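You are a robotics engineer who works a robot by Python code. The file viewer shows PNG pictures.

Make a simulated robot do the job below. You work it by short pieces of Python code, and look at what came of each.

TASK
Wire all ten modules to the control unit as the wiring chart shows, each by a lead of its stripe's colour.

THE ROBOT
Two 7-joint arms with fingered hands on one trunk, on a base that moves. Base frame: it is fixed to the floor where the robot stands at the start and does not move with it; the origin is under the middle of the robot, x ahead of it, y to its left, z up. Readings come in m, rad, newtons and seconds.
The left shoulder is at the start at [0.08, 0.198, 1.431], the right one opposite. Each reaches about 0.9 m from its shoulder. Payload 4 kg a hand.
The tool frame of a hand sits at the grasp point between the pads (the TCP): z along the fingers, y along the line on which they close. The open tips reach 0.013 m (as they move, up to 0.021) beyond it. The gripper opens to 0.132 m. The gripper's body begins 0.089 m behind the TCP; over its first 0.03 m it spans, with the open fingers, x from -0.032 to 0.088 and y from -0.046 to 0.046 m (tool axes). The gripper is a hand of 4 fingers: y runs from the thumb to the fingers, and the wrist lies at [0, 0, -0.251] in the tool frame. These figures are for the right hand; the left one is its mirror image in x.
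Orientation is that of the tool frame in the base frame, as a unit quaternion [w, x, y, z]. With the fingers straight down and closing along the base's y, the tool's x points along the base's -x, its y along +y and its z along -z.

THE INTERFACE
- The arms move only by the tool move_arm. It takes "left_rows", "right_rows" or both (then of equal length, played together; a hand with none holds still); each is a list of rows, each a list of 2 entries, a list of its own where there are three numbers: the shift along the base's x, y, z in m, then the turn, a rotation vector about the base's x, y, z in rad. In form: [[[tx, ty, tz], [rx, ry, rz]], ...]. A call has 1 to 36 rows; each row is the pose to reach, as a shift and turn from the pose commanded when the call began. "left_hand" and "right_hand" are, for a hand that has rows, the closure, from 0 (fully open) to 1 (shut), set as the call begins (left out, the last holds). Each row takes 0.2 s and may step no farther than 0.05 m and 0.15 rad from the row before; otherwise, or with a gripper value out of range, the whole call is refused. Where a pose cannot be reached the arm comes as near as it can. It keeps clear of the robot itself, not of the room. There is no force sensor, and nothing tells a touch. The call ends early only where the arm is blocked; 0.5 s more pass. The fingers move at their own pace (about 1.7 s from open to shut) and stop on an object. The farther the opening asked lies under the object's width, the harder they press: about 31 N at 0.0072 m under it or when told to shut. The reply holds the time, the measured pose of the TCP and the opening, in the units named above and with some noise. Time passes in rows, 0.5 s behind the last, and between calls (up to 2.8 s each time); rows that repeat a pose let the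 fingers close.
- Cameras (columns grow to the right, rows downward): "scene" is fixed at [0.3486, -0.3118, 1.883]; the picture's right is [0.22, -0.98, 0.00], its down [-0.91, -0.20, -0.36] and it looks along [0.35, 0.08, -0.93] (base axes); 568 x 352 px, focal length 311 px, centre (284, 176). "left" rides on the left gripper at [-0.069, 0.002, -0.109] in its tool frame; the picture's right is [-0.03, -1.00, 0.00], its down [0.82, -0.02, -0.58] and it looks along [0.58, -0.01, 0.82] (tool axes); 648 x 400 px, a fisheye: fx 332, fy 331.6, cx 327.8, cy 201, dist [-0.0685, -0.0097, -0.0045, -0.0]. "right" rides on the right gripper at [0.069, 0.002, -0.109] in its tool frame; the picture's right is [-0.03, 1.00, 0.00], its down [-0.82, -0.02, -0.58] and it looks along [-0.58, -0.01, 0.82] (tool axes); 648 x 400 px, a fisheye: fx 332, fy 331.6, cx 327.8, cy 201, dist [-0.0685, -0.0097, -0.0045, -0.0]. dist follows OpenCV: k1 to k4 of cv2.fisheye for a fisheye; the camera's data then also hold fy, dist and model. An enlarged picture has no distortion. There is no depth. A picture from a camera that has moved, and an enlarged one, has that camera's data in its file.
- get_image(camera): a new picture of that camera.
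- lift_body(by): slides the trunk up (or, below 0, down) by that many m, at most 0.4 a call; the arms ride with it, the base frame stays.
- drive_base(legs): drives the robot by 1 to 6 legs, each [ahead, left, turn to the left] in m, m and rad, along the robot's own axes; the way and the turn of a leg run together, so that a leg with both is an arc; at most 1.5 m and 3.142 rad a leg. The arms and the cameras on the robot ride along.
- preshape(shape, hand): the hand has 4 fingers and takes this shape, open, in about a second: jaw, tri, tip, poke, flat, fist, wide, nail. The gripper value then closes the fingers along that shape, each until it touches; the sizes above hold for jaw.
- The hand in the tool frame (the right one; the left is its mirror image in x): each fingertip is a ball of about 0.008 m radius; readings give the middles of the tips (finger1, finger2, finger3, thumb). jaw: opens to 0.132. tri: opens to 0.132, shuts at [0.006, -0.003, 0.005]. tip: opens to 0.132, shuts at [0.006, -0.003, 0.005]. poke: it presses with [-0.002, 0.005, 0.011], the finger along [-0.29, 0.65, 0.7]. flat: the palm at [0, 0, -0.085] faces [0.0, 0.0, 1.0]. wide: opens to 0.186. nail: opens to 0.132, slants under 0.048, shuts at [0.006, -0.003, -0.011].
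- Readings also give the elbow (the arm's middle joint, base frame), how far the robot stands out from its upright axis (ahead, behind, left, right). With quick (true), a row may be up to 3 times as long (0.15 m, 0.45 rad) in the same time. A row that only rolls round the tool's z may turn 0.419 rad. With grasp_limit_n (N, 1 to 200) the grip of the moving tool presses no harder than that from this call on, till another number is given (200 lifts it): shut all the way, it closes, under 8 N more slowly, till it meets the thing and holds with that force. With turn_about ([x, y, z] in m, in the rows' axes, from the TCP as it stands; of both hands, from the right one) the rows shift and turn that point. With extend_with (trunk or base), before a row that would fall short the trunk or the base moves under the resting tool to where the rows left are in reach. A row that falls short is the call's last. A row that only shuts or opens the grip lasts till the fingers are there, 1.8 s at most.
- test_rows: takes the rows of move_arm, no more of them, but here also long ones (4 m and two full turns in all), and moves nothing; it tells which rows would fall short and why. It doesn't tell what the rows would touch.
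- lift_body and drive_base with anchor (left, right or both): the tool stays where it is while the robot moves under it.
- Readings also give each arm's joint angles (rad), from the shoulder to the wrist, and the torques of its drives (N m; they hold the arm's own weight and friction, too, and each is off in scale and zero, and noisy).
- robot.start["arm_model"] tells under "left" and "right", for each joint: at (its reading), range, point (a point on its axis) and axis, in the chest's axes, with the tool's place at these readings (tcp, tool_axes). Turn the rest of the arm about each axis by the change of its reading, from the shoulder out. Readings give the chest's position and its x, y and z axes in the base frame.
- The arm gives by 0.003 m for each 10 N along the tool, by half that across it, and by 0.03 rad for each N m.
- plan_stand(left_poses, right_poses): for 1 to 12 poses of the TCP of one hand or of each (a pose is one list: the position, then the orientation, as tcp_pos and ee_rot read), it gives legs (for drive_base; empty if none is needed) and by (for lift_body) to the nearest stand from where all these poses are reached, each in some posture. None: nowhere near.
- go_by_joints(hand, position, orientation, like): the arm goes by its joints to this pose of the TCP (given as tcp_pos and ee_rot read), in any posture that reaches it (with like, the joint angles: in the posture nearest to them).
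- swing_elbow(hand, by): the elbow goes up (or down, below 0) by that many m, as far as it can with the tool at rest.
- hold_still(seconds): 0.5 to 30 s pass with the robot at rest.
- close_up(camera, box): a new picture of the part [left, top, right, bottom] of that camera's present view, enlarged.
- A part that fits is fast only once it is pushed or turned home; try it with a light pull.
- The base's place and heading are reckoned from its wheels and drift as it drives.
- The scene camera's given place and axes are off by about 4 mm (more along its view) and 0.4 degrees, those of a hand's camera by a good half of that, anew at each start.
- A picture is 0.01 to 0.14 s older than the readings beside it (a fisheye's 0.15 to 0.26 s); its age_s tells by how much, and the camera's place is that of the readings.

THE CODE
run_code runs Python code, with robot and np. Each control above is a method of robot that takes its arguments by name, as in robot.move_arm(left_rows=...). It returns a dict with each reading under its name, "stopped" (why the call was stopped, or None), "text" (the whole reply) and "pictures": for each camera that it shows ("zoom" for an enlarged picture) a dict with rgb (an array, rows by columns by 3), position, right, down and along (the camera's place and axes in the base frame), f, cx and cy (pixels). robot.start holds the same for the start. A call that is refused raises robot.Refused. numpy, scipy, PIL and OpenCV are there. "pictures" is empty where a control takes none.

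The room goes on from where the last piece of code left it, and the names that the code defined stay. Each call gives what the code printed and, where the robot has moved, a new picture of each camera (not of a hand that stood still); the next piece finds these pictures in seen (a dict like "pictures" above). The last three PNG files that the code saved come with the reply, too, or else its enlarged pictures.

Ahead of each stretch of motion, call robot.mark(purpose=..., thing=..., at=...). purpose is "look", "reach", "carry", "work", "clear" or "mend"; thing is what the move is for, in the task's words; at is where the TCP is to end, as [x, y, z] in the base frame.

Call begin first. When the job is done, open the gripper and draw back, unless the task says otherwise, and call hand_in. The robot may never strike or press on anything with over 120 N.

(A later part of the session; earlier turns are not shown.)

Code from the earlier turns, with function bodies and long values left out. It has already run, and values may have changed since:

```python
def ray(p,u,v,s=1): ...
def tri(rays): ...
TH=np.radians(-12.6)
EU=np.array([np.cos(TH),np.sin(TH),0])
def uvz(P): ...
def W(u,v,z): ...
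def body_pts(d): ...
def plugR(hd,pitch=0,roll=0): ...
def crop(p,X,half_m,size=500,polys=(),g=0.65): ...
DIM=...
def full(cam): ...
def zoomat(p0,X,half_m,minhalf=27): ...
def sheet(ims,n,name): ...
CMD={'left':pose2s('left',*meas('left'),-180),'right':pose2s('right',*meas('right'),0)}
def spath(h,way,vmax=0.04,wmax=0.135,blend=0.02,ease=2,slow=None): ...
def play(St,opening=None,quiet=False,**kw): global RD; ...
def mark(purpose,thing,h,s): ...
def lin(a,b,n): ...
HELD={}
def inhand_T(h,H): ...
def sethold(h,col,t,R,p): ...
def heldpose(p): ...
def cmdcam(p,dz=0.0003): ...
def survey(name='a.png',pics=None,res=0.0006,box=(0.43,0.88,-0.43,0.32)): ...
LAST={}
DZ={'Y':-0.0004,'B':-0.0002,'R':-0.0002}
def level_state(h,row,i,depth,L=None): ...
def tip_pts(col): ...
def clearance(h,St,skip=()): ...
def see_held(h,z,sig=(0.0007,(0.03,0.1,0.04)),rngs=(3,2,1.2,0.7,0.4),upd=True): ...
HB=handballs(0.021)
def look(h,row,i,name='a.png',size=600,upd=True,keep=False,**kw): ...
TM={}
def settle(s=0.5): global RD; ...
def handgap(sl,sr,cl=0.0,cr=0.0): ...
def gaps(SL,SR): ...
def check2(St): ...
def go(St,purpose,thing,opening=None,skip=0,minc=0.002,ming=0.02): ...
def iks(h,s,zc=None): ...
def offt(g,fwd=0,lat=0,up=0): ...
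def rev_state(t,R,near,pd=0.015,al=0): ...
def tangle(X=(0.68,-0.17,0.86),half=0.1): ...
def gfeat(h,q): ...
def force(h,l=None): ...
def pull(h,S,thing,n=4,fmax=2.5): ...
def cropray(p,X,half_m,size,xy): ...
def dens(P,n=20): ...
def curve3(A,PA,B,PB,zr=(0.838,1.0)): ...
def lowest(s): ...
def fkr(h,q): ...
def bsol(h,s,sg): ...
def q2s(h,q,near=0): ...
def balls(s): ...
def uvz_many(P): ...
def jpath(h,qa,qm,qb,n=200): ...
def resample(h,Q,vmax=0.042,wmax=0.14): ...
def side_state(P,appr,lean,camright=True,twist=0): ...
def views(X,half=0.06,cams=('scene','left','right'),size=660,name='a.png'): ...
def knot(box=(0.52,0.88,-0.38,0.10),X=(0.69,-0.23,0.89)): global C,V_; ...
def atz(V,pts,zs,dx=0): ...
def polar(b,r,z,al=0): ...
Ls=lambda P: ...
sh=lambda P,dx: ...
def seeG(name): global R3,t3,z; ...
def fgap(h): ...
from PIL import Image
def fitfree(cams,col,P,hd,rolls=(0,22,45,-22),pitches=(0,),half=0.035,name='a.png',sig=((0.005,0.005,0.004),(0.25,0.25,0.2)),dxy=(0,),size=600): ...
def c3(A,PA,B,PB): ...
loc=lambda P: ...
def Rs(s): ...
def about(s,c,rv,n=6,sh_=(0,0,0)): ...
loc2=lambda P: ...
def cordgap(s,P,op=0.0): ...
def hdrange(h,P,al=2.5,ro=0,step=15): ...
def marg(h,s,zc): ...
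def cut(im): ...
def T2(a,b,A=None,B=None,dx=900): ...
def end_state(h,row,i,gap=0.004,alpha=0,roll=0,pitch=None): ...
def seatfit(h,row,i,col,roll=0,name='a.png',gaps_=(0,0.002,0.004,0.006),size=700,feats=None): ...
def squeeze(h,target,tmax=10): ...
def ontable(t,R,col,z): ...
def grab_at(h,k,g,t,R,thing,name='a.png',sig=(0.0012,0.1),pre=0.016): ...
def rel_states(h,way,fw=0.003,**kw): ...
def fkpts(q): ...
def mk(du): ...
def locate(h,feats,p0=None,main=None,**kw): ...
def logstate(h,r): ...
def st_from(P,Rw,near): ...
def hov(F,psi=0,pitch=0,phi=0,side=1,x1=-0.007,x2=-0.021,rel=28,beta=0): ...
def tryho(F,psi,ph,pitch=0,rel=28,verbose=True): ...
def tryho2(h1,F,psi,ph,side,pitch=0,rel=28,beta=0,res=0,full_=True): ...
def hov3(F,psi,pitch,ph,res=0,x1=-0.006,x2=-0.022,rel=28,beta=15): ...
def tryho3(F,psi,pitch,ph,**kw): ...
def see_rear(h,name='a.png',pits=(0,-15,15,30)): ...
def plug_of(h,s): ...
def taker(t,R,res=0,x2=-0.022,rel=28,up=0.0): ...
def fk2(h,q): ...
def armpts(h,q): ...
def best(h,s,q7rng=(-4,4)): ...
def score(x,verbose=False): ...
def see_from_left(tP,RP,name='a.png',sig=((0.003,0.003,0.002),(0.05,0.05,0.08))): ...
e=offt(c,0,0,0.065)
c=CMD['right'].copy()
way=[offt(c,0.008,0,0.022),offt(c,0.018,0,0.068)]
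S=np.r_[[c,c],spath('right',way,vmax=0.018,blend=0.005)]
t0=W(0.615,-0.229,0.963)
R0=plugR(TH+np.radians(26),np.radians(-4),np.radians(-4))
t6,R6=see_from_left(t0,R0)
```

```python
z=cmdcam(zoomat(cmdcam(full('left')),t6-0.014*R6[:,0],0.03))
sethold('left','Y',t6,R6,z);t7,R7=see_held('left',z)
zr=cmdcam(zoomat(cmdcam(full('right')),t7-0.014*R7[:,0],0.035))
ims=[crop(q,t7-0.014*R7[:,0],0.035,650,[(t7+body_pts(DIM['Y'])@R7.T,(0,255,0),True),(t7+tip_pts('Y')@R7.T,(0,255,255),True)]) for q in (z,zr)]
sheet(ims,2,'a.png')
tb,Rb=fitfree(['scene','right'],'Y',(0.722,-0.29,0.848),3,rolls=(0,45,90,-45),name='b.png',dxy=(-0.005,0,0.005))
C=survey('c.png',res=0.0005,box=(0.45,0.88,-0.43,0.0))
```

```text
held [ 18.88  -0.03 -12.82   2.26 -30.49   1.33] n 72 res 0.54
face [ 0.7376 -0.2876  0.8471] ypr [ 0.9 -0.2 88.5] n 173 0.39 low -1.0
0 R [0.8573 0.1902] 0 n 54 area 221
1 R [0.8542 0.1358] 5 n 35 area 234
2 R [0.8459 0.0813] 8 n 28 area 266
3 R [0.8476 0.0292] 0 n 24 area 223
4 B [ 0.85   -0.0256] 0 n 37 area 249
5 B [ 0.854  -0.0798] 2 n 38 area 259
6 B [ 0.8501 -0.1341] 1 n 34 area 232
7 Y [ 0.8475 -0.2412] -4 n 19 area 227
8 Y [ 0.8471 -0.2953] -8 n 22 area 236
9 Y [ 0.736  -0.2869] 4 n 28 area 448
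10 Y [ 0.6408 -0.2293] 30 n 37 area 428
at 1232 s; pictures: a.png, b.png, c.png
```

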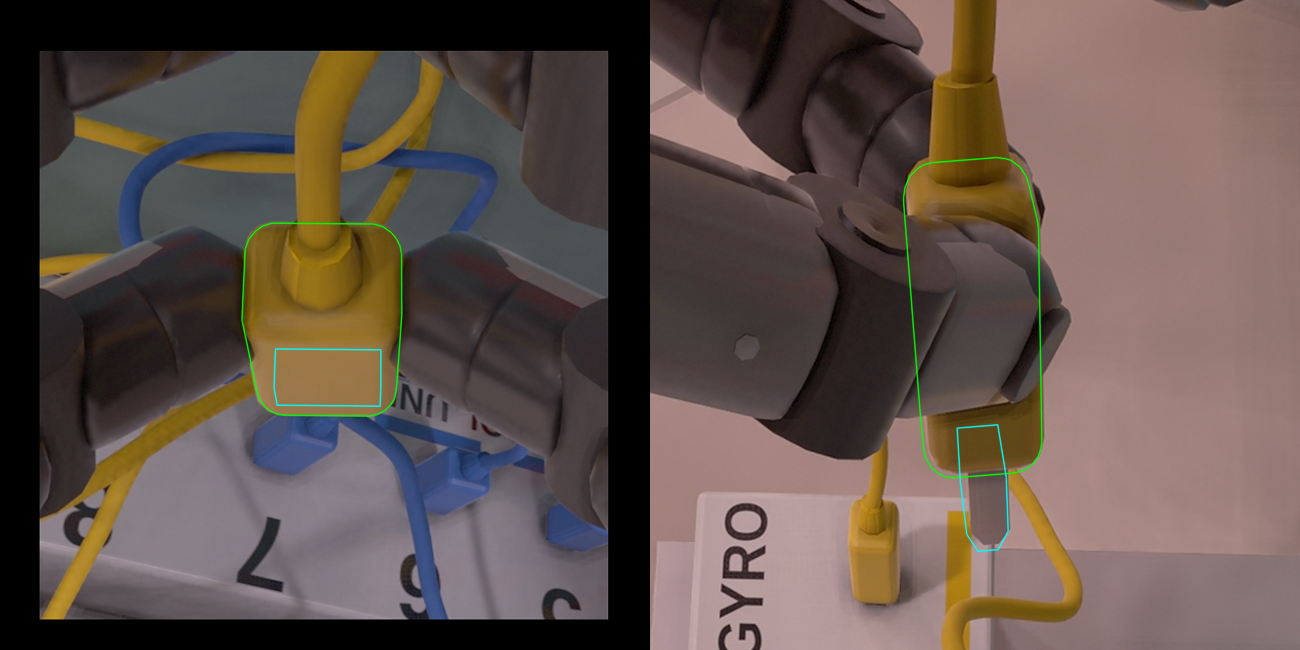

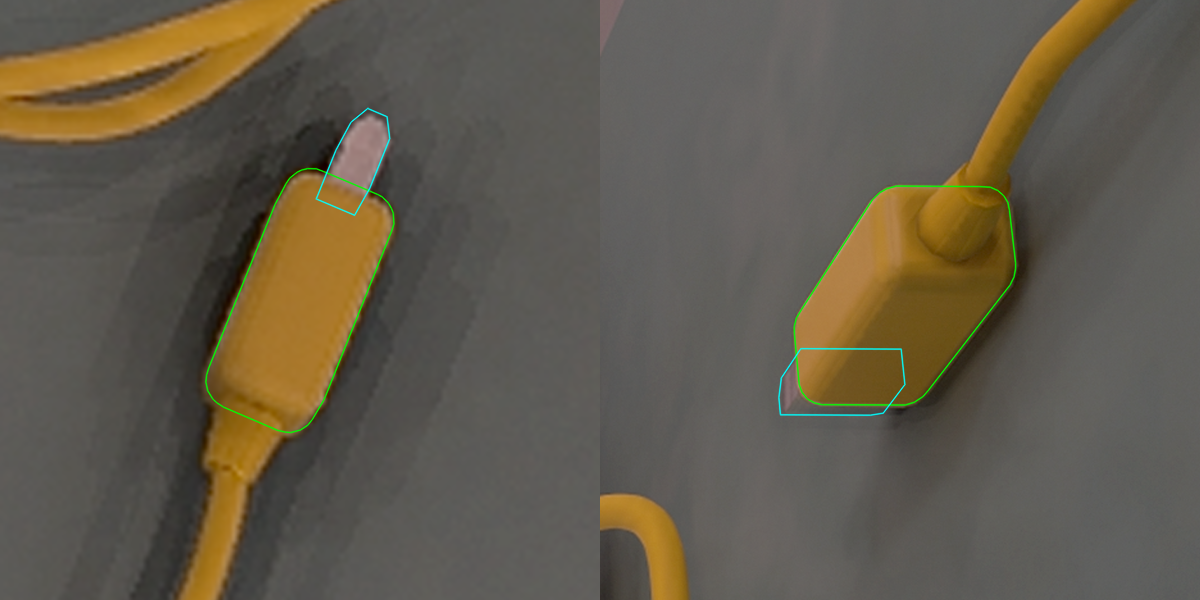

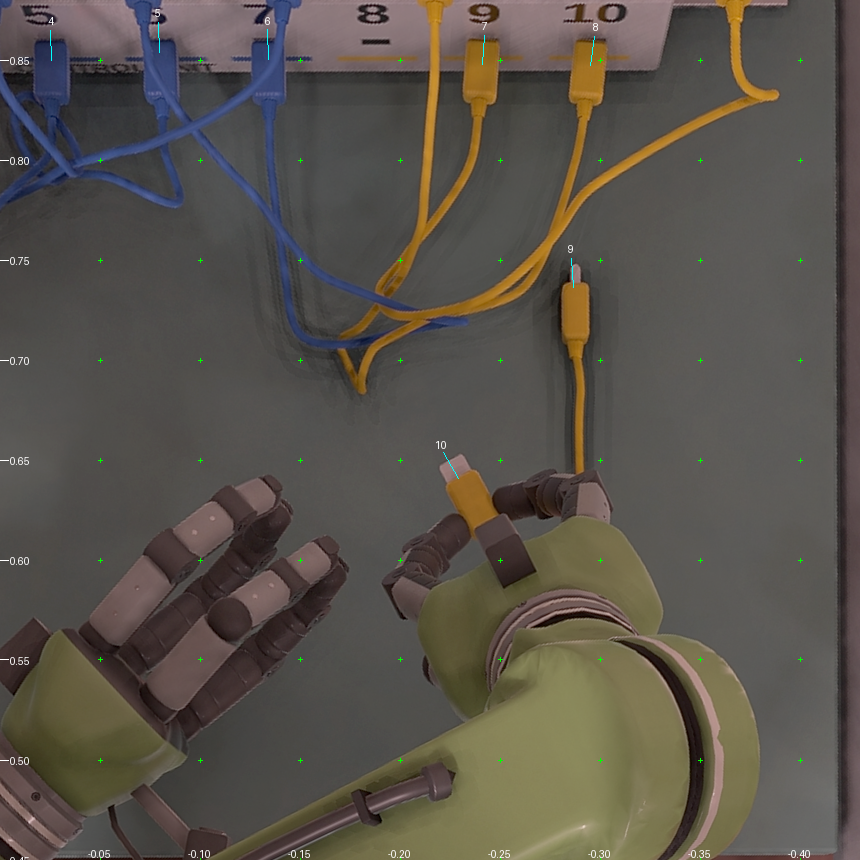

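```python
X=W(0.76,-0.21,0.92)
Z={c:zoomat(full(c),X,0.13) for c in ('scene','left','right')}
for c in Z: print(c,Z[c]['rgb'].shape,uvz(np.array(Z[c]['position'])).round(3))
sheet([Image.fromarray(Z[c]['rgb']).resize((990,int(990*Z[c]['rgb'].shape[0]/Z[c]['rgb'].shape[1]))) for c in ('left','right')],2,'a.png')
Image.fromarray(Z['scene']['rgb']).resize((1136,704)).save('b.png')
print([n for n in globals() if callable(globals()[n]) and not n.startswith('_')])
```

```text
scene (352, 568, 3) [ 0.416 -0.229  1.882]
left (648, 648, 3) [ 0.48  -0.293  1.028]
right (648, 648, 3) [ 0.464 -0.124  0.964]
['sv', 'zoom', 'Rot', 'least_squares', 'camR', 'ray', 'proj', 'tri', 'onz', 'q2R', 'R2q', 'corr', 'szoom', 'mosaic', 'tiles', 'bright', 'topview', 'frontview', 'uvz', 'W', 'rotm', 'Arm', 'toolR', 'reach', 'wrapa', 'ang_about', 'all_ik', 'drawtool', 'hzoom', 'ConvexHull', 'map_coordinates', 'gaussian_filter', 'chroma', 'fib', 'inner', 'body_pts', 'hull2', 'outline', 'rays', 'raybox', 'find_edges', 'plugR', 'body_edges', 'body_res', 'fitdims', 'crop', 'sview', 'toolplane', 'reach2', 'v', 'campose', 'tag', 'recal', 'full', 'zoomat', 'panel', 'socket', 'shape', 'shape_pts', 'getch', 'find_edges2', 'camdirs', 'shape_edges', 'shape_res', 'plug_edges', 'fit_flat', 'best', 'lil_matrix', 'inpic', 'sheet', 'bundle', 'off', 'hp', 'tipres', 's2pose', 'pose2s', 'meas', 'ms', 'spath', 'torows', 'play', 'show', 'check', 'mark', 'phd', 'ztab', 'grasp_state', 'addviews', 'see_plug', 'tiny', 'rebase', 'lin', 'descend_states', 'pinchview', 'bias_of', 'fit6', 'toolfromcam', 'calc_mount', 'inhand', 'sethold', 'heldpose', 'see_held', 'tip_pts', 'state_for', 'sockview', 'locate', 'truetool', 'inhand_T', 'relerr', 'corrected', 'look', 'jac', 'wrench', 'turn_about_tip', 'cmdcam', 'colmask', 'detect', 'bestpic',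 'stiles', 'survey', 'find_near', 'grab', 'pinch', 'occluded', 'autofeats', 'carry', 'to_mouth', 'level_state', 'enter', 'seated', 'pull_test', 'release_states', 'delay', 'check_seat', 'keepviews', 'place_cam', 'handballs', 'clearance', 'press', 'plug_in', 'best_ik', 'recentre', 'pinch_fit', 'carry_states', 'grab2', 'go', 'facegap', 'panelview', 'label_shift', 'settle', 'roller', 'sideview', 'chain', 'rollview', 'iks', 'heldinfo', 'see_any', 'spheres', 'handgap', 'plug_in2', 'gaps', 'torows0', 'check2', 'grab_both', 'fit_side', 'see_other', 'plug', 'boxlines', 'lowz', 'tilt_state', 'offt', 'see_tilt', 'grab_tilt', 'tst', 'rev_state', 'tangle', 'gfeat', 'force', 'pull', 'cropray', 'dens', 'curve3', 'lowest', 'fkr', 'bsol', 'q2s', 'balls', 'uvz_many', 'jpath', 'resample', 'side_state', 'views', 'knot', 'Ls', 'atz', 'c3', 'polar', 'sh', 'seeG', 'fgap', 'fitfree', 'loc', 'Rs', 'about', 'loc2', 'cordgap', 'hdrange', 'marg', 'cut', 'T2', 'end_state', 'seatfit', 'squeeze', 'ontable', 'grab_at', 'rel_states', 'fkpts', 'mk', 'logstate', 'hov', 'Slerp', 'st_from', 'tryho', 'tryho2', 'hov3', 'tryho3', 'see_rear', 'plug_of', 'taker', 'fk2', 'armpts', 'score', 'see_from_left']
at 1232 s; pictures: a.png, b.png
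```

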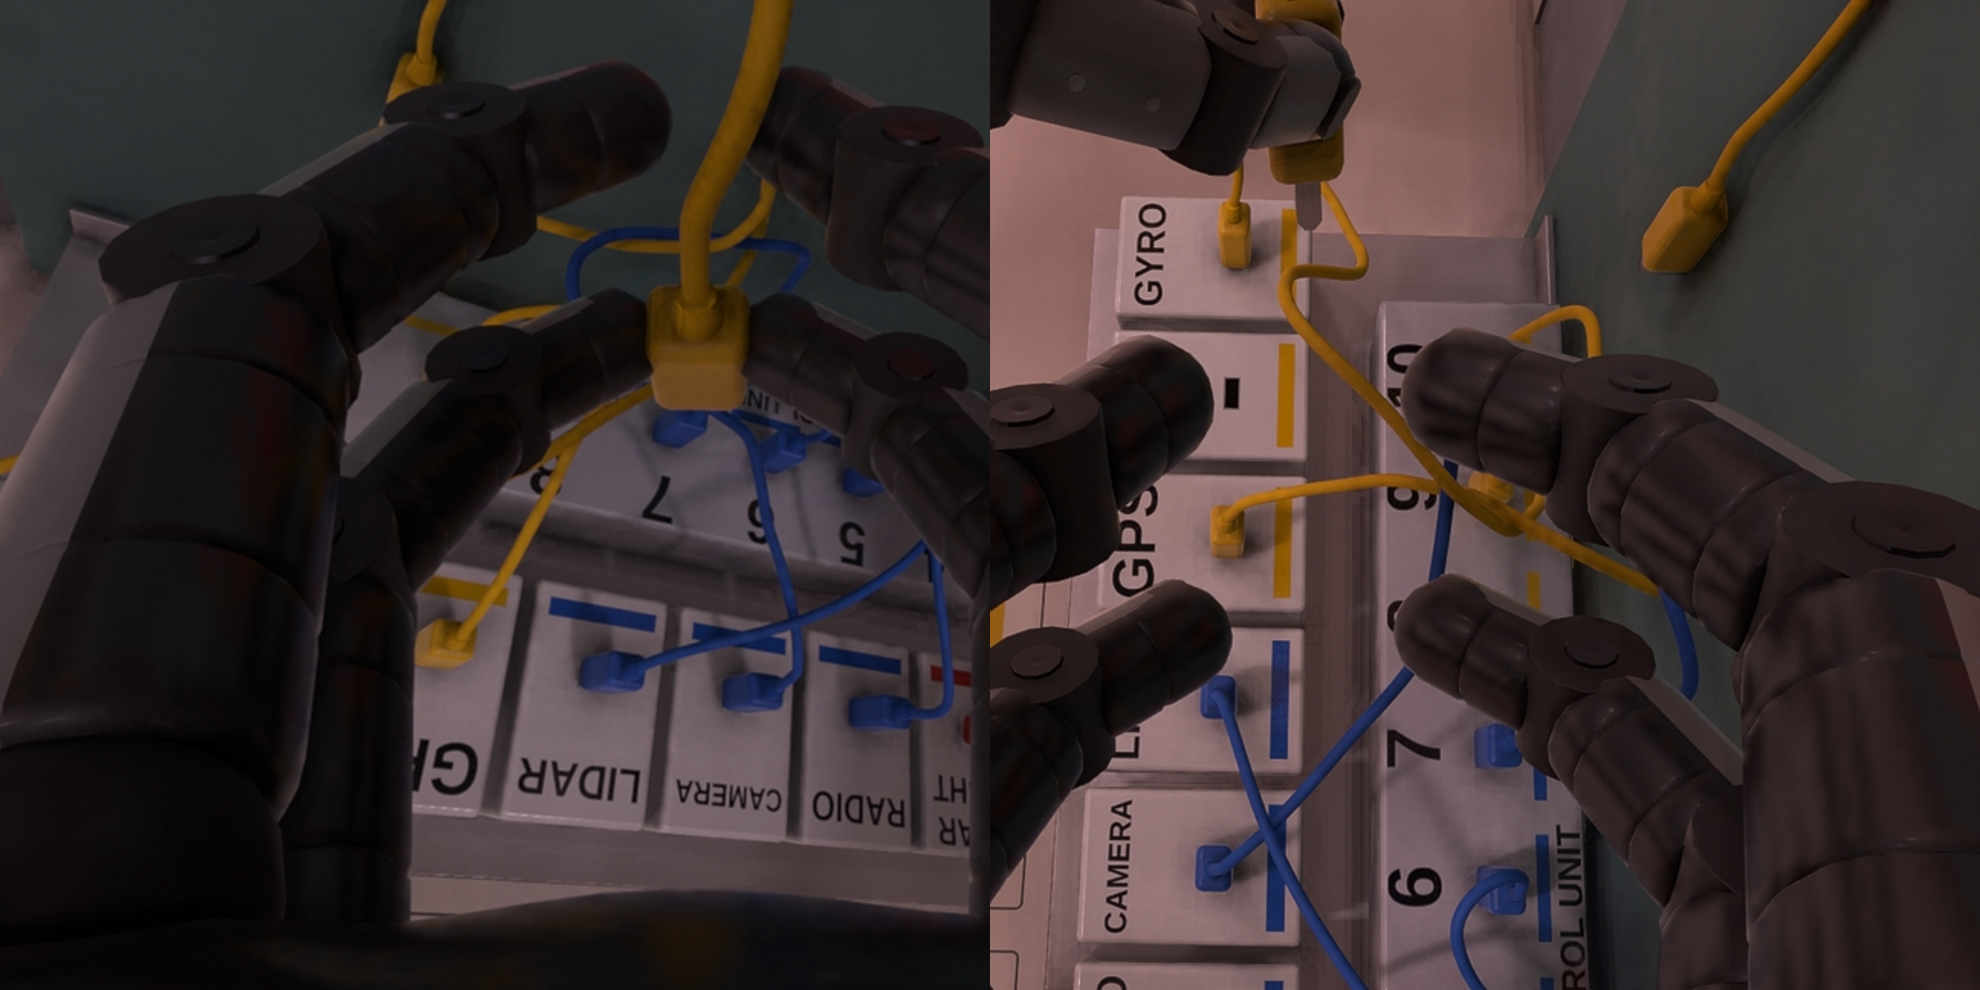

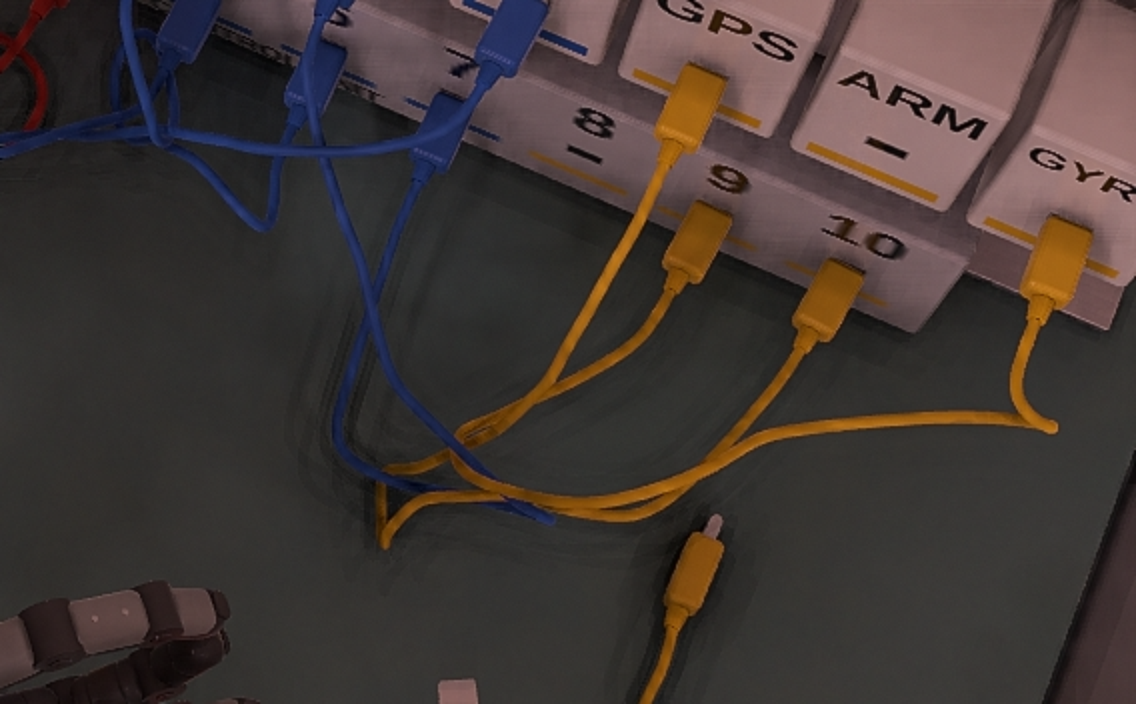

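```python
def tri2(PA,PB,cb='right',x0=990):
    s=990/648;RB_=[ray(Z[cb],x-x0,y,s) for x,y in dens(PB)];ob=RB_[0][0];DB=np.array([d for o,d in RB_])
    for x,y in PA:
        o,d=ray(Z['scene'],x,y,2);n=np.cross(ob-o,d);n/=np.linalg.norm(n);sg=DB@n;k=np.where(sg[:-1]*sg[1:]<=0)[0]
        c=[uvz(tri([(o,d),(ob,DB[j])])[0]).round(3) for j in k];print('  ',(x,y),c, '| at z .85/.93', uvz(o+d*(0.85-o[2])/d[2])[:2].round(3),uvz(o+d*(0.93-o[2])/d[2])[:2].round(3))
print('GPS');tri2([(668,155),(650,195),(630,235),(605,280),(580,325),(545,390),(500,425),(450,455),(410,470),(383,475),(385,545)],[(1230,520),(1280,495),(1350,482),(1430,482),(1480,505),(1530,528),(1600,560),(1655,590)])
print('GYRO');tri2([(1018,380),(1050,428),(950,417),(850,425),(770,437),(700,470),(620,500),(550,497),(490,485),(455,455)],[(1325,185),(1350,225),(1365,265),(1300,272),(1285,295),(1300,325),(1350,380),(1420,455),(1470,500),(1510,530)])
print('CAM');tri2([(310,100),(340,210),(375,320),(400,385),(460,445),(520,495),(550,520)],[(1225,865),(1300,795),(1400,690),(1425,630),(1435,575),(1447,470)])
print('LIDAR');tri2([(485,90),(440,135),(380,150),(300,152),(200,142)],[(1218,700),(1240,765),(1275,850),(1315,930),(1355,985)])
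```

```text
GPS
   (668, 155) [array([ 0.894, -0.217,  0.798])] | at z .85/.93 [ 0.871 -0.217] [ 0.836 -0.218]
   (650, 195) [array([ 0.797, -0.219,  0.982]), array([ 0.865, -0.217,  0.822])] | at z .85/.93 [ 0.853 -0.217] [ 0.819 -0.218]
   (630, 235) [array([ 0.784, -0.218,  0.975]), array([ 0.838, -0.216,  0.842])] | at z .85/.93 [ 0.834 -0.216] [ 0.802 -0.217]
   (605, 280) [array([ 0.768, -0.216,  0.969]), array([ 0.807, -0.215,  0.866])] | at z .85/.93 [ 0.814 -0.215] [ 0.783 -0.216]
   (580, 325) [array([ 0.753, -0.215,  0.958]), array([ 0.779, -0.214,  0.888])] | at z .85/.93 [ 0.793 -0.213] [ 0.764 -0.214]
   (545, 390) [array([ 0.737, -0.213,  0.929]), array([ 0.74 , -0.213,  0.919])] | at z .85/.93 [ 0.764 -0.211] [ 0.737 -0.213]
   (500, 425) [array([ 0.712, -0.204,  0.949]), array([ 0.724, -0.203,  0.913])] | at z .85/.93 [ 0.744 -0.202] [ 0.718 -0.204]
   (450, 455) [array([ 0.691, -0.194,  0.966]), array([ 0.711, -0.191,  0.898])] | at z .85/.93 [ 0.725 -0.189] [ 0.701 -0.192]
   (410, 470) [array([ 0.677, -0.184,  0.975]), array([ 0.705, -0.18 ,  0.879])] | at z .85/.93 [ 0.714 -0.178] [ 0.69  -0.182]
   (383, 475) [] | at z .85/.93 [ 0.708 -0.17 ] [ 0.685 -0.175]
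   (385, 545) [array([ 0.657, -0.186,  0.952]), array([ 0.664, -0.185,  0.925])] | at z .85/.93 [ 0.684 -0.182] [ 0.663 -0.185]
GYRO
   (1018, 380) [] | at z .85/.93 [ 0.843 -0.369] [ 0.81  -0.358]
   (1050, 428) [] | at z .85/.93 [ 0.831 -0.386] [ 0.798 -0.374]
   (950, 417) [array([ 0.778, -0.339,  0.953])] | at z .85/.93 [ 0.819 -0.351] [ 0.787 -0.342]
   (850, 425) [array([ 0.765, -0.311,  0.944])] | at z .85/.93 [ 0.8   -0.319] [ 0.77  -0.312]
   (770, 437) [array([ 0.747, -0.287,  0.951])] | at z .85/.93 [ 0.783 -0.294] [ 0.754 -0.289]
   (700, 470) [array([ 0.722, -0.27 ,  0.963])] | at z .85/.93 [ 0.76  -0.275] [ 0.733 -0.271]
   (620, 500) [array([ 0.7  , -0.25 ,  0.965])] | at z .85/.93 [ 0.736 -0.253] [ 0.712 -0.251]
   (550, 497) [array([ 0.696, -0.229,  0.952])] | at z .85/.93 [ 0.726 -0.229] [ 0.702 -0.229]
   (490, 485) [array([ 0.696, -0.209,  0.934])] | at z .85/.93 [ 0.721 -0.207] [ 0.697 -0.209]
   (455, 455) [array([ 0.708, -0.193,  0.909])] | at z .85/.93 [ 0.726 -0.191] [ 0.702 -0.194]
CAM
   (310, 100) [array([ 0.78 , -0.101,  0.98 ])] | at z .85/.93 [ 0.833 -0.083] [ 0.801 -0.094]
   (340, 210) [array([ 0.757, -0.124,  0.956])] | at z .85/.93 [ 0.796 -0.112] [ 0.767 -0.122]
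   (375, 320) [array([ 0.734, -0.149,  0.933])] | at z .85/.93 [ 0.761 -0.143] [ 0.735 -0.149]
   (400, 385) [array([ 0.718, -0.167,  0.927])] | at z .85/.93 [ 0.742 -0.162] [ 0.717 -0.167]
   (460, 445) [array([ 0.708, -0.194,  0.924])] | at z .85/.93 [ 0.73  -0.191] [ 0.706 -0.194]
   (520, 495) [] | at z .85/.93 [ 0.722 -0.219] [ 0.699 -0.22 ]
   (550, 520) [] | at z .85/.93 [ 0.718 -0.232] [ 0.695 -0.232]
LIDAR
   (485, 90) [] | at z .85/.93 [ 0.866 -0.143] [ 0.831 -0.149]
   (440, 135) [array([ 0.785, -0.147,  0.985])] | at z .85/.93 [ 0.841 -0.135] [ 0.808 -0.142]
   (380, 150) [array([ 0.774, -0.13 ,  0.978])] | at z .85/.93 [ 0.825 -0.116] [ 0.794 -0.125]
   (300, 152) [array([ 0.767, -0.105,  0.967])] | at z .85/.93 [ 0.811 -0.089] [ 0.781 -0.1  ]
   (200, 142) [array([ 0.764, -0.068,  0.943])] | at z .85/.93 [ 0.799 -0.052] [ 0.769 -0.066]
at 1232 s; pictures: none, as the robot has not moved
```

```python
CORD=dict(GPS=[(0.803,-0.22,0.988),(0.784,-0.218,0.975),(0.768,-0.216,0.969),(0.753,-0.215,0.958),(0.737,-0.213,0.929),(0.724,-0.203,0.913),(0.711,-0.191,0.898),(0.705,-0.18,0.879)],
 GYRO=[(0.778,-0.339,0.953),(0.765,-0.311,0.944),(0.747,-0.287,0.951),(0.722,-0.27,0.963),(0.70,-0.25,0.965),(0.696,-0.229,0.952),(0.696,-0.209,0.934),(0.708,-0.193,0.909)],
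 CAM=[(0.78,-0.101,0.98),(0.757,-0.124,0.956),(0.734,-0.149,0.933),(0.718,-0.167,0.927),(0.708,-0.194,0.924),(0.70,-0.22,0.924)],
 LIDAR=[(0.803,-0.156,0.99),(0.785,-0.147,0.985),(0.774,-0.13,0.978),(0.767,-0.105,0.967),(0.764,-0.068,0.943)])
sE=end_state('left',0,8,gap=0.010,alpha=31.2,pitch=0.7);print(sE.round(4),inhand_T('left',HELD['left']))
P1=sE+[-0.072,0.012,0.112,0,0,0]
Pm=np.array([0.665,-0.222,1.008,14,28,-3.])
S=spath('left',[Pm,P1],vmax=0.03)
print(check2({'left':S}),gaps(S,[CMD['right']]))
for s in list(S)+lin(P1,sE+[-0.02,0.01,0.03,0,0,0],4)+lin(sE+[-0.02,0.01,0.03,0,0,0],sE,2): print(s.round(3),clearance('left',[s]),handgap(s,CMD['right'])[0],{k:cordgap(s,P,0.003) for k,P in CORD.items()})
for nm,s in (('pick',[0.72,-0.29,0.85,0,2.5,0]),('pick15',[0.72,-0.29,0.85,-15,2.5,0]),('ARM',[0.83,-0.284,0.993,0,3,0]),('ARM15',[0.83,-0.284,0.993,0,12,0])):
    print(nm,[round(max([m for m,q in iks(h,np.array(s,float))]+[-1]),2) for h in('left','right')])
```

```text
[ 0.8019 -0.1889  0.8867 -1.643  31.2181 -0.1928] [ 18.88  -0.03 -12.82   2.26 -30.49   1.33]
every row is in reach
left fingertips at the last pose, as now bent (base frame): [[0.641, -0.337, 0.98], [0.671, -0.345, 0.999], [0.677, -0.32, 0.999], [0.647, -0.314, 0.98]] 0.0223
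[ 0.604 -0.236  0.971 26.875 26.367 -4.753] (0.1867, (1, 8), 0, 8) 0.0223 {'GPS': (0.126, 8), 'GYRO': (0.079, 8), 'CAM': (0.096, 8), 'LIDAR': (0.189, 0)}
[ 0.62  -0.232  0.981 23.425 26.805 -4.283] (0.1708, (1, 8), 0, 8) 0.0255 {'GPS': (0.117, 8), 'GYRO': (0.065, 8), 'CAM': (0.087, 8), 'LIDAR': (0.172, 0)}
[ 0.642 -0.227  0.994 18.803 27.391 -3.654] (0.1498, (1, 8), 0, 8) 0.0247 {'GPS': (0.104, 8), 'GYRO': (0.051, 8), 'CAM': (0.081, 8), 'LIDAR': (0.15, 0)}
[ 0.665 -0.22   1.005 13.895 28.091 -2.943] (0.1283, (1, 8), 0, 8) 0.0344 {'GPS': (0.089, 8), 'GYRO': (0.043, 8), 'CAM': (0.078, 8), 'LIDAR': (0.127, 0)}
[ 0.687 -0.207  1.005  8.771 29.076 -2.062] (0.1076, (1, 8), 0, 8) 0.0377 {'GPS': (0.07, 8), 'GYRO': (0.039, 8), 'CAM': (0.066, 24), 'LIDAR': (0.1, 0)}
[ 0.707 -0.193  1.002  3.841 30.09  -1.177] (0.0885, (1, 8), 0, 8) 0.0428 {'GPS': (0.053, 8), 'GYRO': (0.031, 24), 'CAM': (0.055, 24), 'LIDAR': (0.075, 0)}
[ 0.722 -0.182  1.     0.232 30.832 -0.529] (0.0742, (1, 7), 0, 0) 0.0329 {'GPS': (0.044, 8), 'GYRO': (0.032, 24), 'CAM': (0.049, 24), 'LIDAR': (0.056, 0)}
[ 0.73  -0.177  0.999 -1.643 31.218 -0.193] (0.0659, (1, 7), 0, 0) 0.0305 {'GPS': (0.041, 8), 'GYRO': (0.035, 25), 'CAM': (0.046, 16), 'LIDAR': (0.046, 0)}
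[ 0.743 -0.177  0.978 -1.643 31.218 -0.193] (0.0531, (1, 7), 0, 0) 0.0218 {'GPS': (0.021, 8), 'GYRO': (0.019, 26), 'CAM': (0.022, 16), 'LIDAR': (0.032, 1)}
[ 0.756 -0.178  0.958 -1.643 31.218 -0.193] (0.0464, (1, 7), 0, 0) 0.0148 {'GPS': (0.004, 10), 'GYRO': (0.012, 27), 'CAM': (-0.001, 16), 'LIDAR': (0.019, 2)}
[ 0.769 -0.178  0.937 -1.643 31.218 -0.193] (0.0446, (1, 7), 0, 3) 0.0116 {'GPS': (-0.005, 11), 'GYRO': (0.006, 28), 'CAM': (-0.007, 18), 'LIDAR': (0.014, 3)}
[ 0.782 -0.179  0.917 -1.643 31.218 -0.193] (0.028, (0, 7), 0, 0) 0.0207 {'GPS': (-0.009, 27), 'GYRO': (0.008, 29), 'CAM': (-0.003, 4), 'LIDAR': (0.01, 4)}
[ 0.792 -0.184  0.902 -1.643 31.218 -0.193] (0.0166, (0, 7), 0, 0) 0.0328 {'GPS': (-0.009, 13), 'GYRO': (0.009, 30), 'CAM': (-0.002, 20), 'LIDAR': (0.013, 5)}
[ 0.802 -0.189  0.887 -1.643 31.218 -0.193] (0.0059, (0, 7), 0, 2) 0.0424 {'GPS': (-0.005, 14), 'GYRO': (0.008, 30), 'CAM': (-0.011, 21), 'LIDAR': (0.017, 6)}
pick [-1, np.float64(0.84)]
pick15 [-1, np.float64(0.84)]
ARM [-1, np.float64(0.6)]
ARM15 [-1, np.float64(0.74)]
at 1232 s; pictures: scene
```

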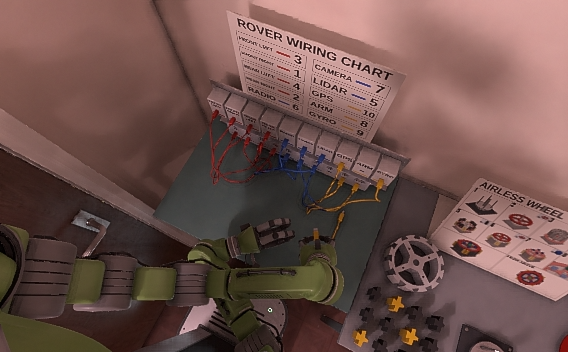

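```python
P1=sE+[-0.066,0.014,0.103,0,0,0]
S=spath('left',[Pm,P1],vmax=0.03)
go({'left':S},'carry','yellow lead to port 8')
settle();print(force('left'),fgap('left'))
z=cmdcam(zoomat(cmdcam(full('left')),heldpose(cmdcam(full('left')))[0]-0.014*EU,0.03));t7,R7=see_held('left',z)
C=survey('c.png',res=0.0005,box=(0.45,0.88,-0.43,0.0))
Image.fromarray(full('left')['rgb']).resize((1296,800)).save('a.png');Image.fromarray(full('right')['rgb']).resize((1296,800)).save('b.png')
```

```text
left t=1234.2 [ 0.7363 -0.1753  0.9886] [-1.5 31.4 -0.5] err mm [ 0.4 -0.5 -1.1] deg [ 0.2  0.2 -0.3] w=8.8 q [-0.77  0.14  0.52  1.34  2.17  1.91  1.62]
[ 0.5 -0.1 -1.4] (np.float64(25.4), np.float64(22.9))
held [ 18.95  -0.15 -13.1    1.63 -30.79   0.91] n 71 res 0.77
0 R [0.8513 0.1902] 1 n 32 area 227
1 R [0.8545 0.1358] 5 n 32 area 234
2 R [0.8457 0.0812] 8 n 23 area 276
3 R [0.8476 0.0291] 0 n 15 area 226
4 B [ 0.85   -0.0256] 0 n 33 area 250
5 B [ 0.8506 -0.08  ] 2 n 42 area 247
6 B [ 0.8387 -0.1468] -68 n 19 area 230
7 Y [ 0.8476 -0.2413] -4 n 24 area 224
8 Y [ 0.847  -0.2952] -8 n 21 area 243
9 Y [ 0.82   -0.1632] 16 n 10 area 268
10 Y [ 0.7501 -0.2949] -39 n 37 area 487
at 1235 s; pictures: scene, left, c.png, a.png, b.png
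```

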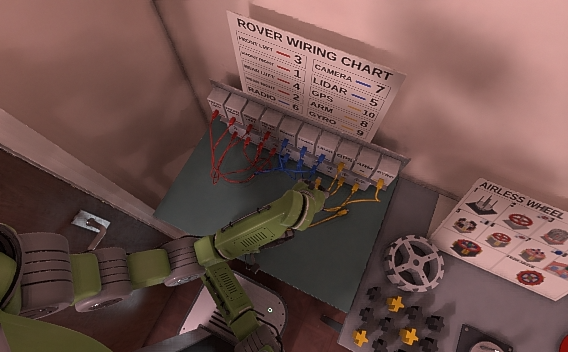

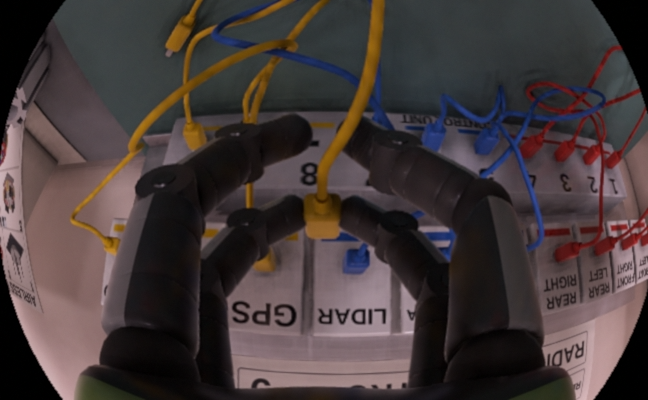

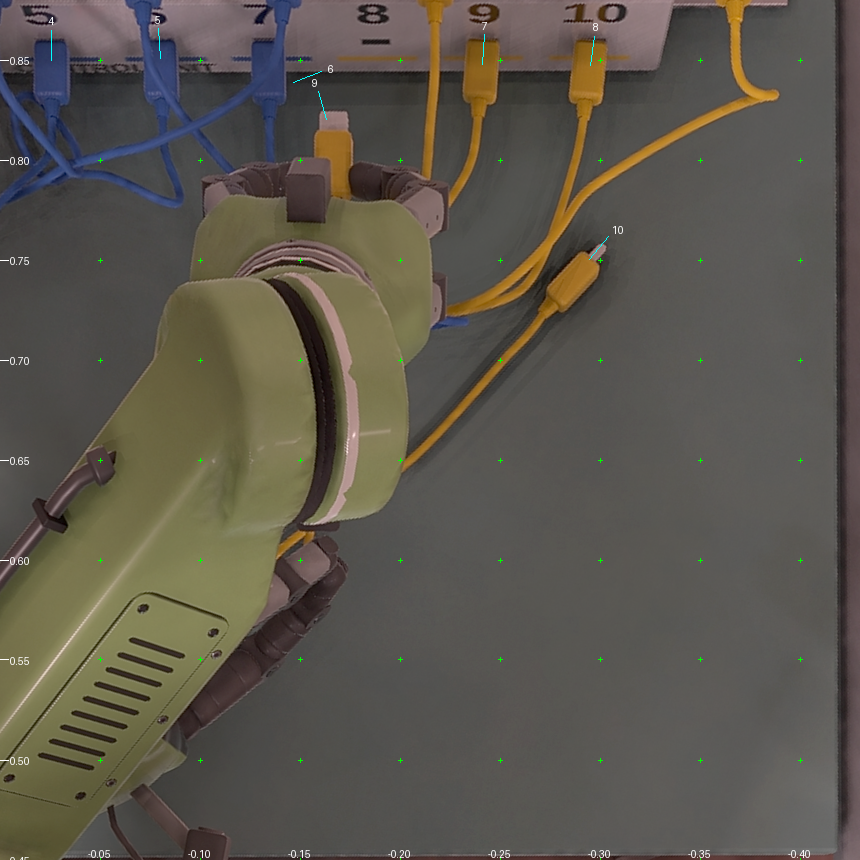

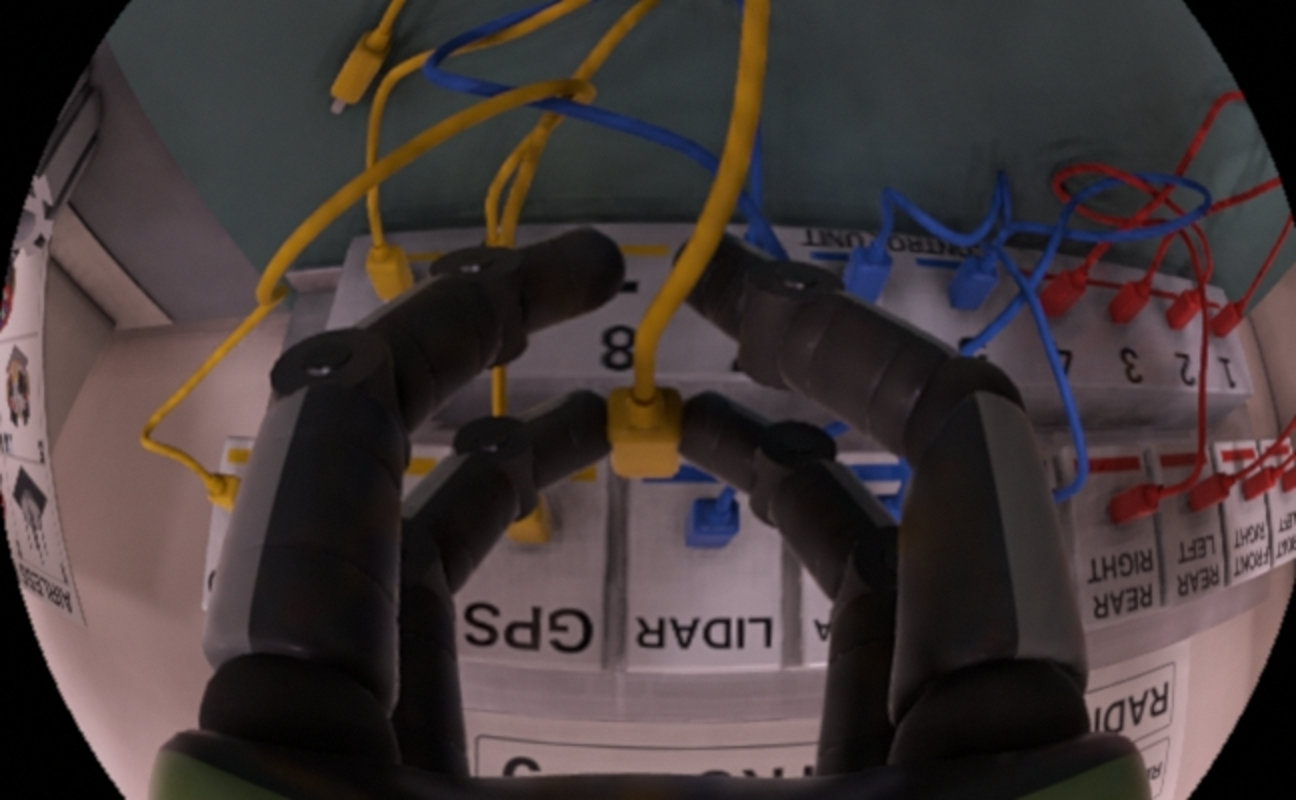

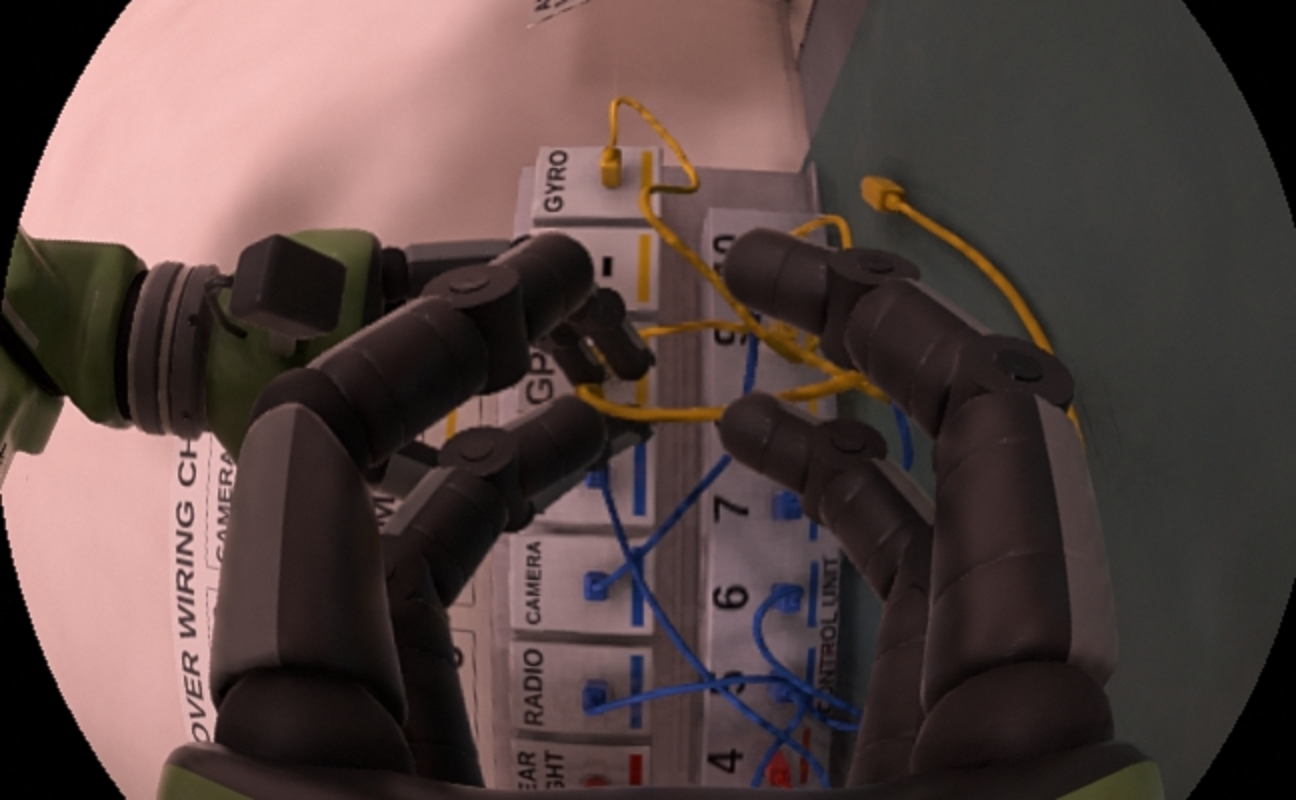

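```python
sE=end_state('left',0,8,gap=0.011,alpha=31.5,pitch=0.7);print(sE.round(4))
S=spath('left',[sE+[-0.022,0.013,0.036,0,0,0],sE+[-0.006,0.002,0.006,0,0,0],sE],vmax=0.016,blend=0.008,slow=(0.02,0.007))
print(len(S),clearance('left',S))
go({'left':S},'carry','yellow lead to port 8',ming=0.008)
settle();print(force('left'),fgap('left'))
Image.fromarray(full('left')['rgb']).resize((1296,800)).save('b.png');Image.fromarray(full('right')['rgb']).resize((1296,800)).save('c.png')
look('left',0,8)
```

```text
[ 0.8007 -0.189   0.8868 -1.1568 31.5053 -0.07  ]
11 (0.0071, (0, 7), 10, 2)
left t=1237.4 [ 0.8016 -0.1889  0.8857] [-0.6 31.6 -0.6] err mm [ 0.9  0.1 -1.1] deg [ 0.5  0.1 -0.5] w=8.6 q [-0.7   0.42  0.21  0.99  2.38  1.42  1.91]
[ 1.2 -1.1 -3. ] (np.float64(25.4), np.float64(22.9))
locate [1.3 0.1 0.7] +- [0.52 0.41 0.46] [-0.4 -0.4 -1.4] h0.8:15/0.0 s1.4:28/0.2 s0.3:20/0.1
held [ 18.96  -0.1  -13.62   1.58 -31.71   0.53] n 67 res 0.94
tip: ahead -9.04 left 0.65 up -0.59 | front face: ahead -18.04 left 0.64 up -0.58 | yaw 0.1 pitch -0.1 roll -0.8
hand-CMD [ 0.9  0.6 -0.6  0.4  0.1 -0.5]
at 1238 s; pictures: scene, left, b.png, c.png, a.png
```

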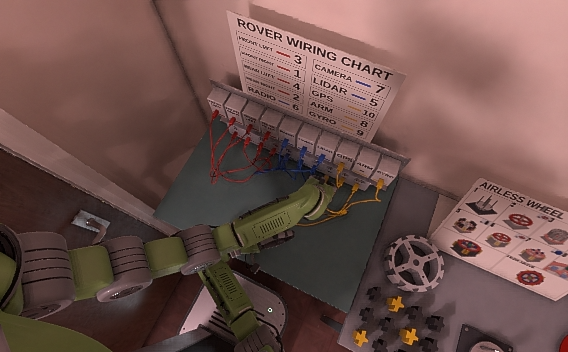

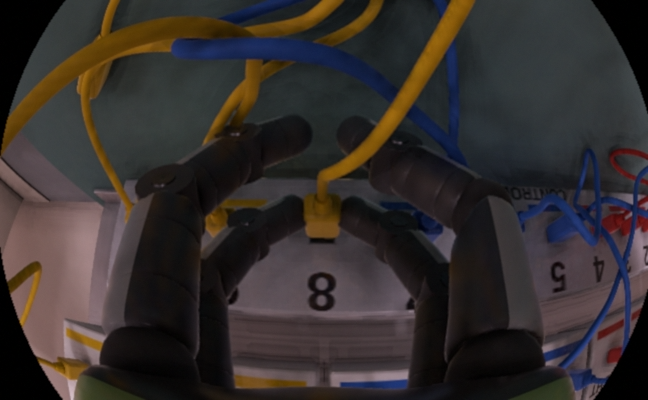

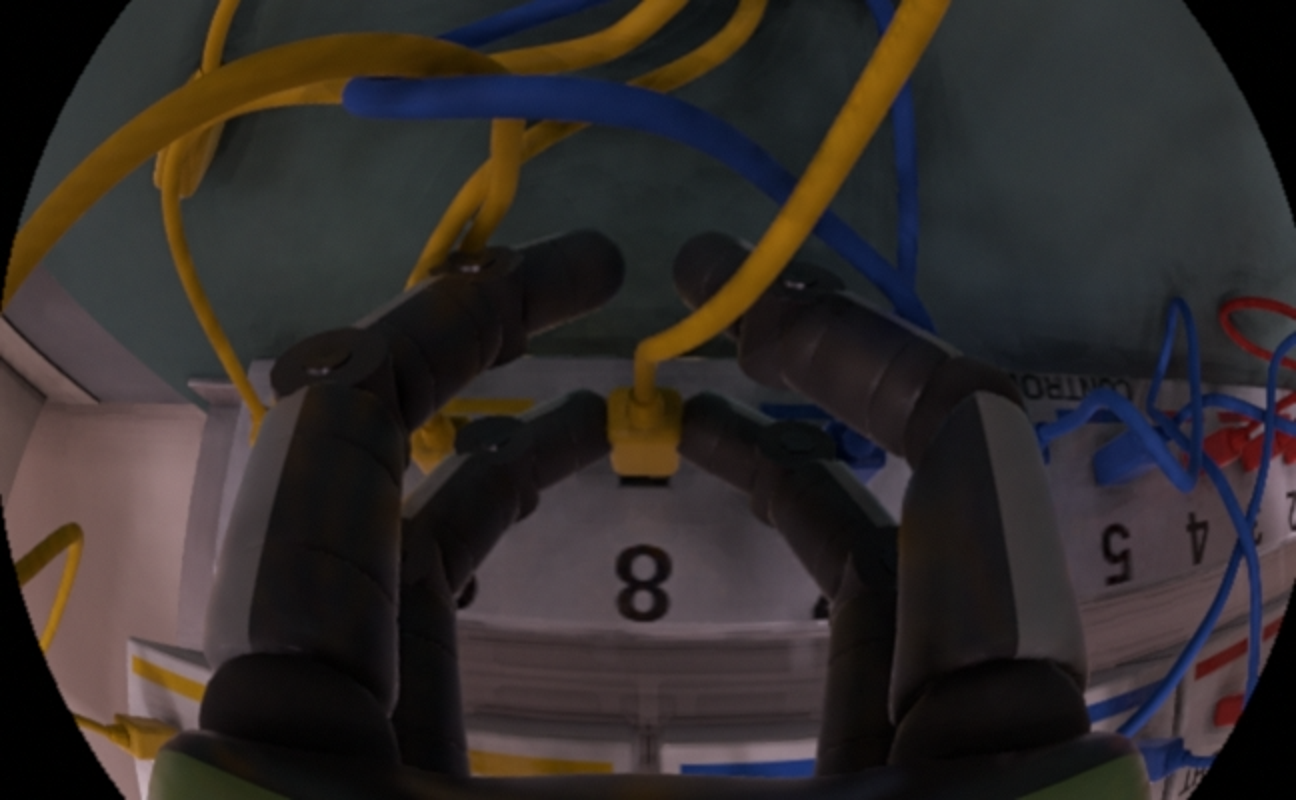

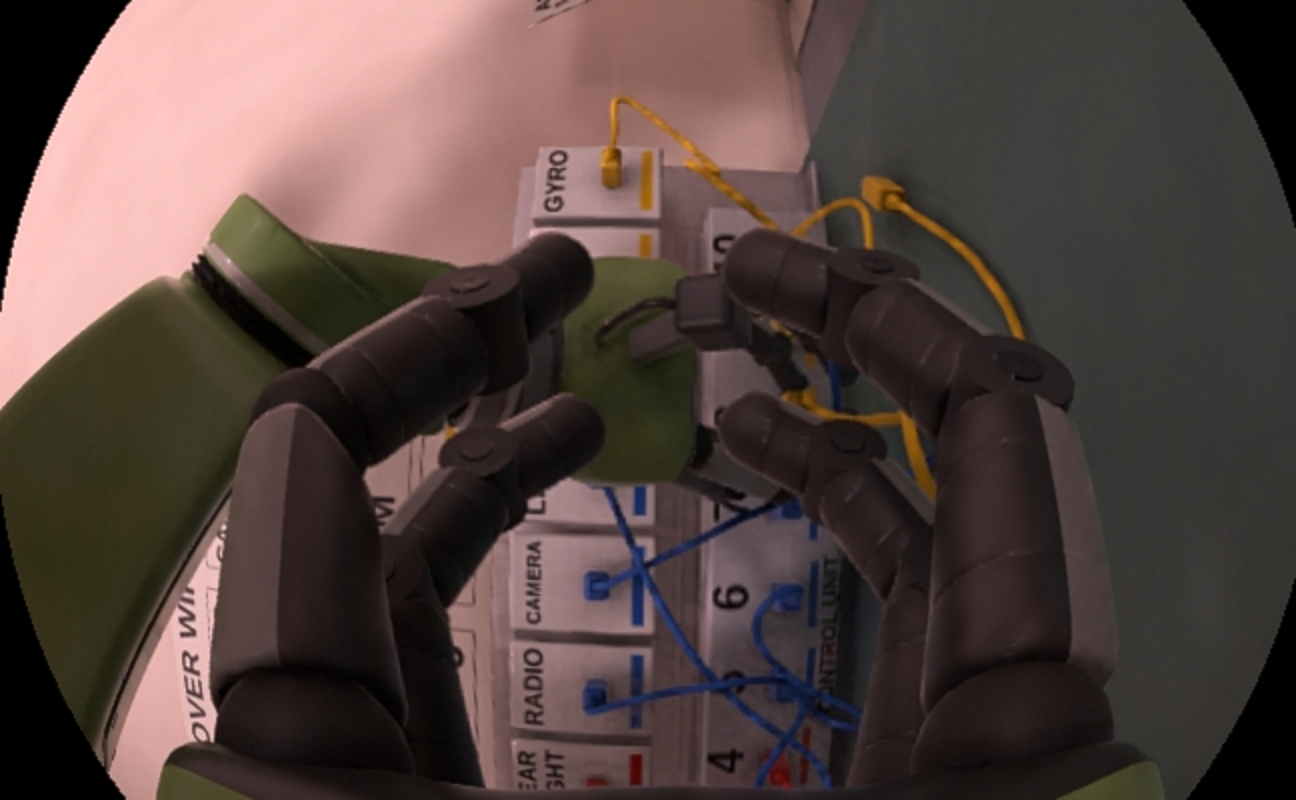

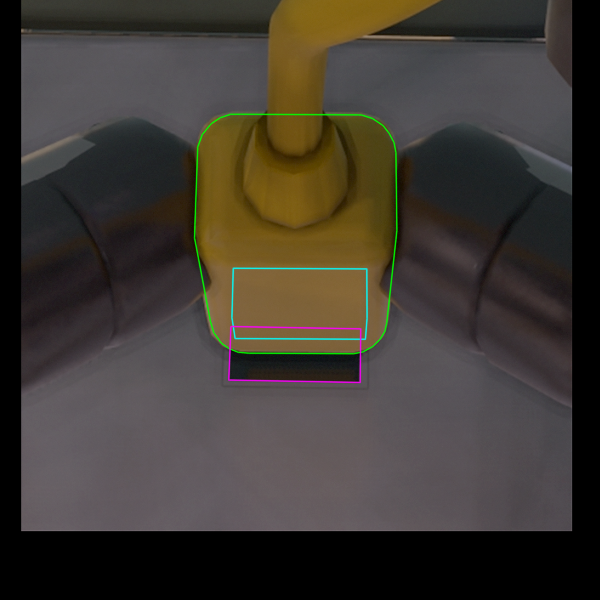

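```python
print(DZ,(0,8) in TM)
LAST['left']['cmd']=CMD['left'].copy()
for d in (0.0032,0.0062,0.009,0.0165):
    s=level_state('left',0,8,d);print(d,s.round(4),clearance('left',[s]))
Image.fromarray(TM[0,8].astype(np.uint8)).save('a.png')
```

```text
{'Y': -0.0004, 'B': -0.0002, 'R': -0.0002} True
0.0032 [ 0.813  -0.1895  0.887  -1.1568 31.5053 -0.07  ] (0.0033, (0, 7), 0, 2)
0.0062 [ 0.816  -0.1895  0.887  -1.1568 31.5053 -0.07  ] (0.0033, (0, 7), 0, 2)
0.009 [ 0.8188 -0.1895  0.887  -1.1568 31.5053 -0.07  ] (0.0033, (0, 7), 0, 2)
0.0165 [ 0.8263 -0.1895  0.887  -1.1568 31.5053 -0.07  ] (0.0033, (0, 7), 0, 2)
at 1238 s; pictures: a.png
```

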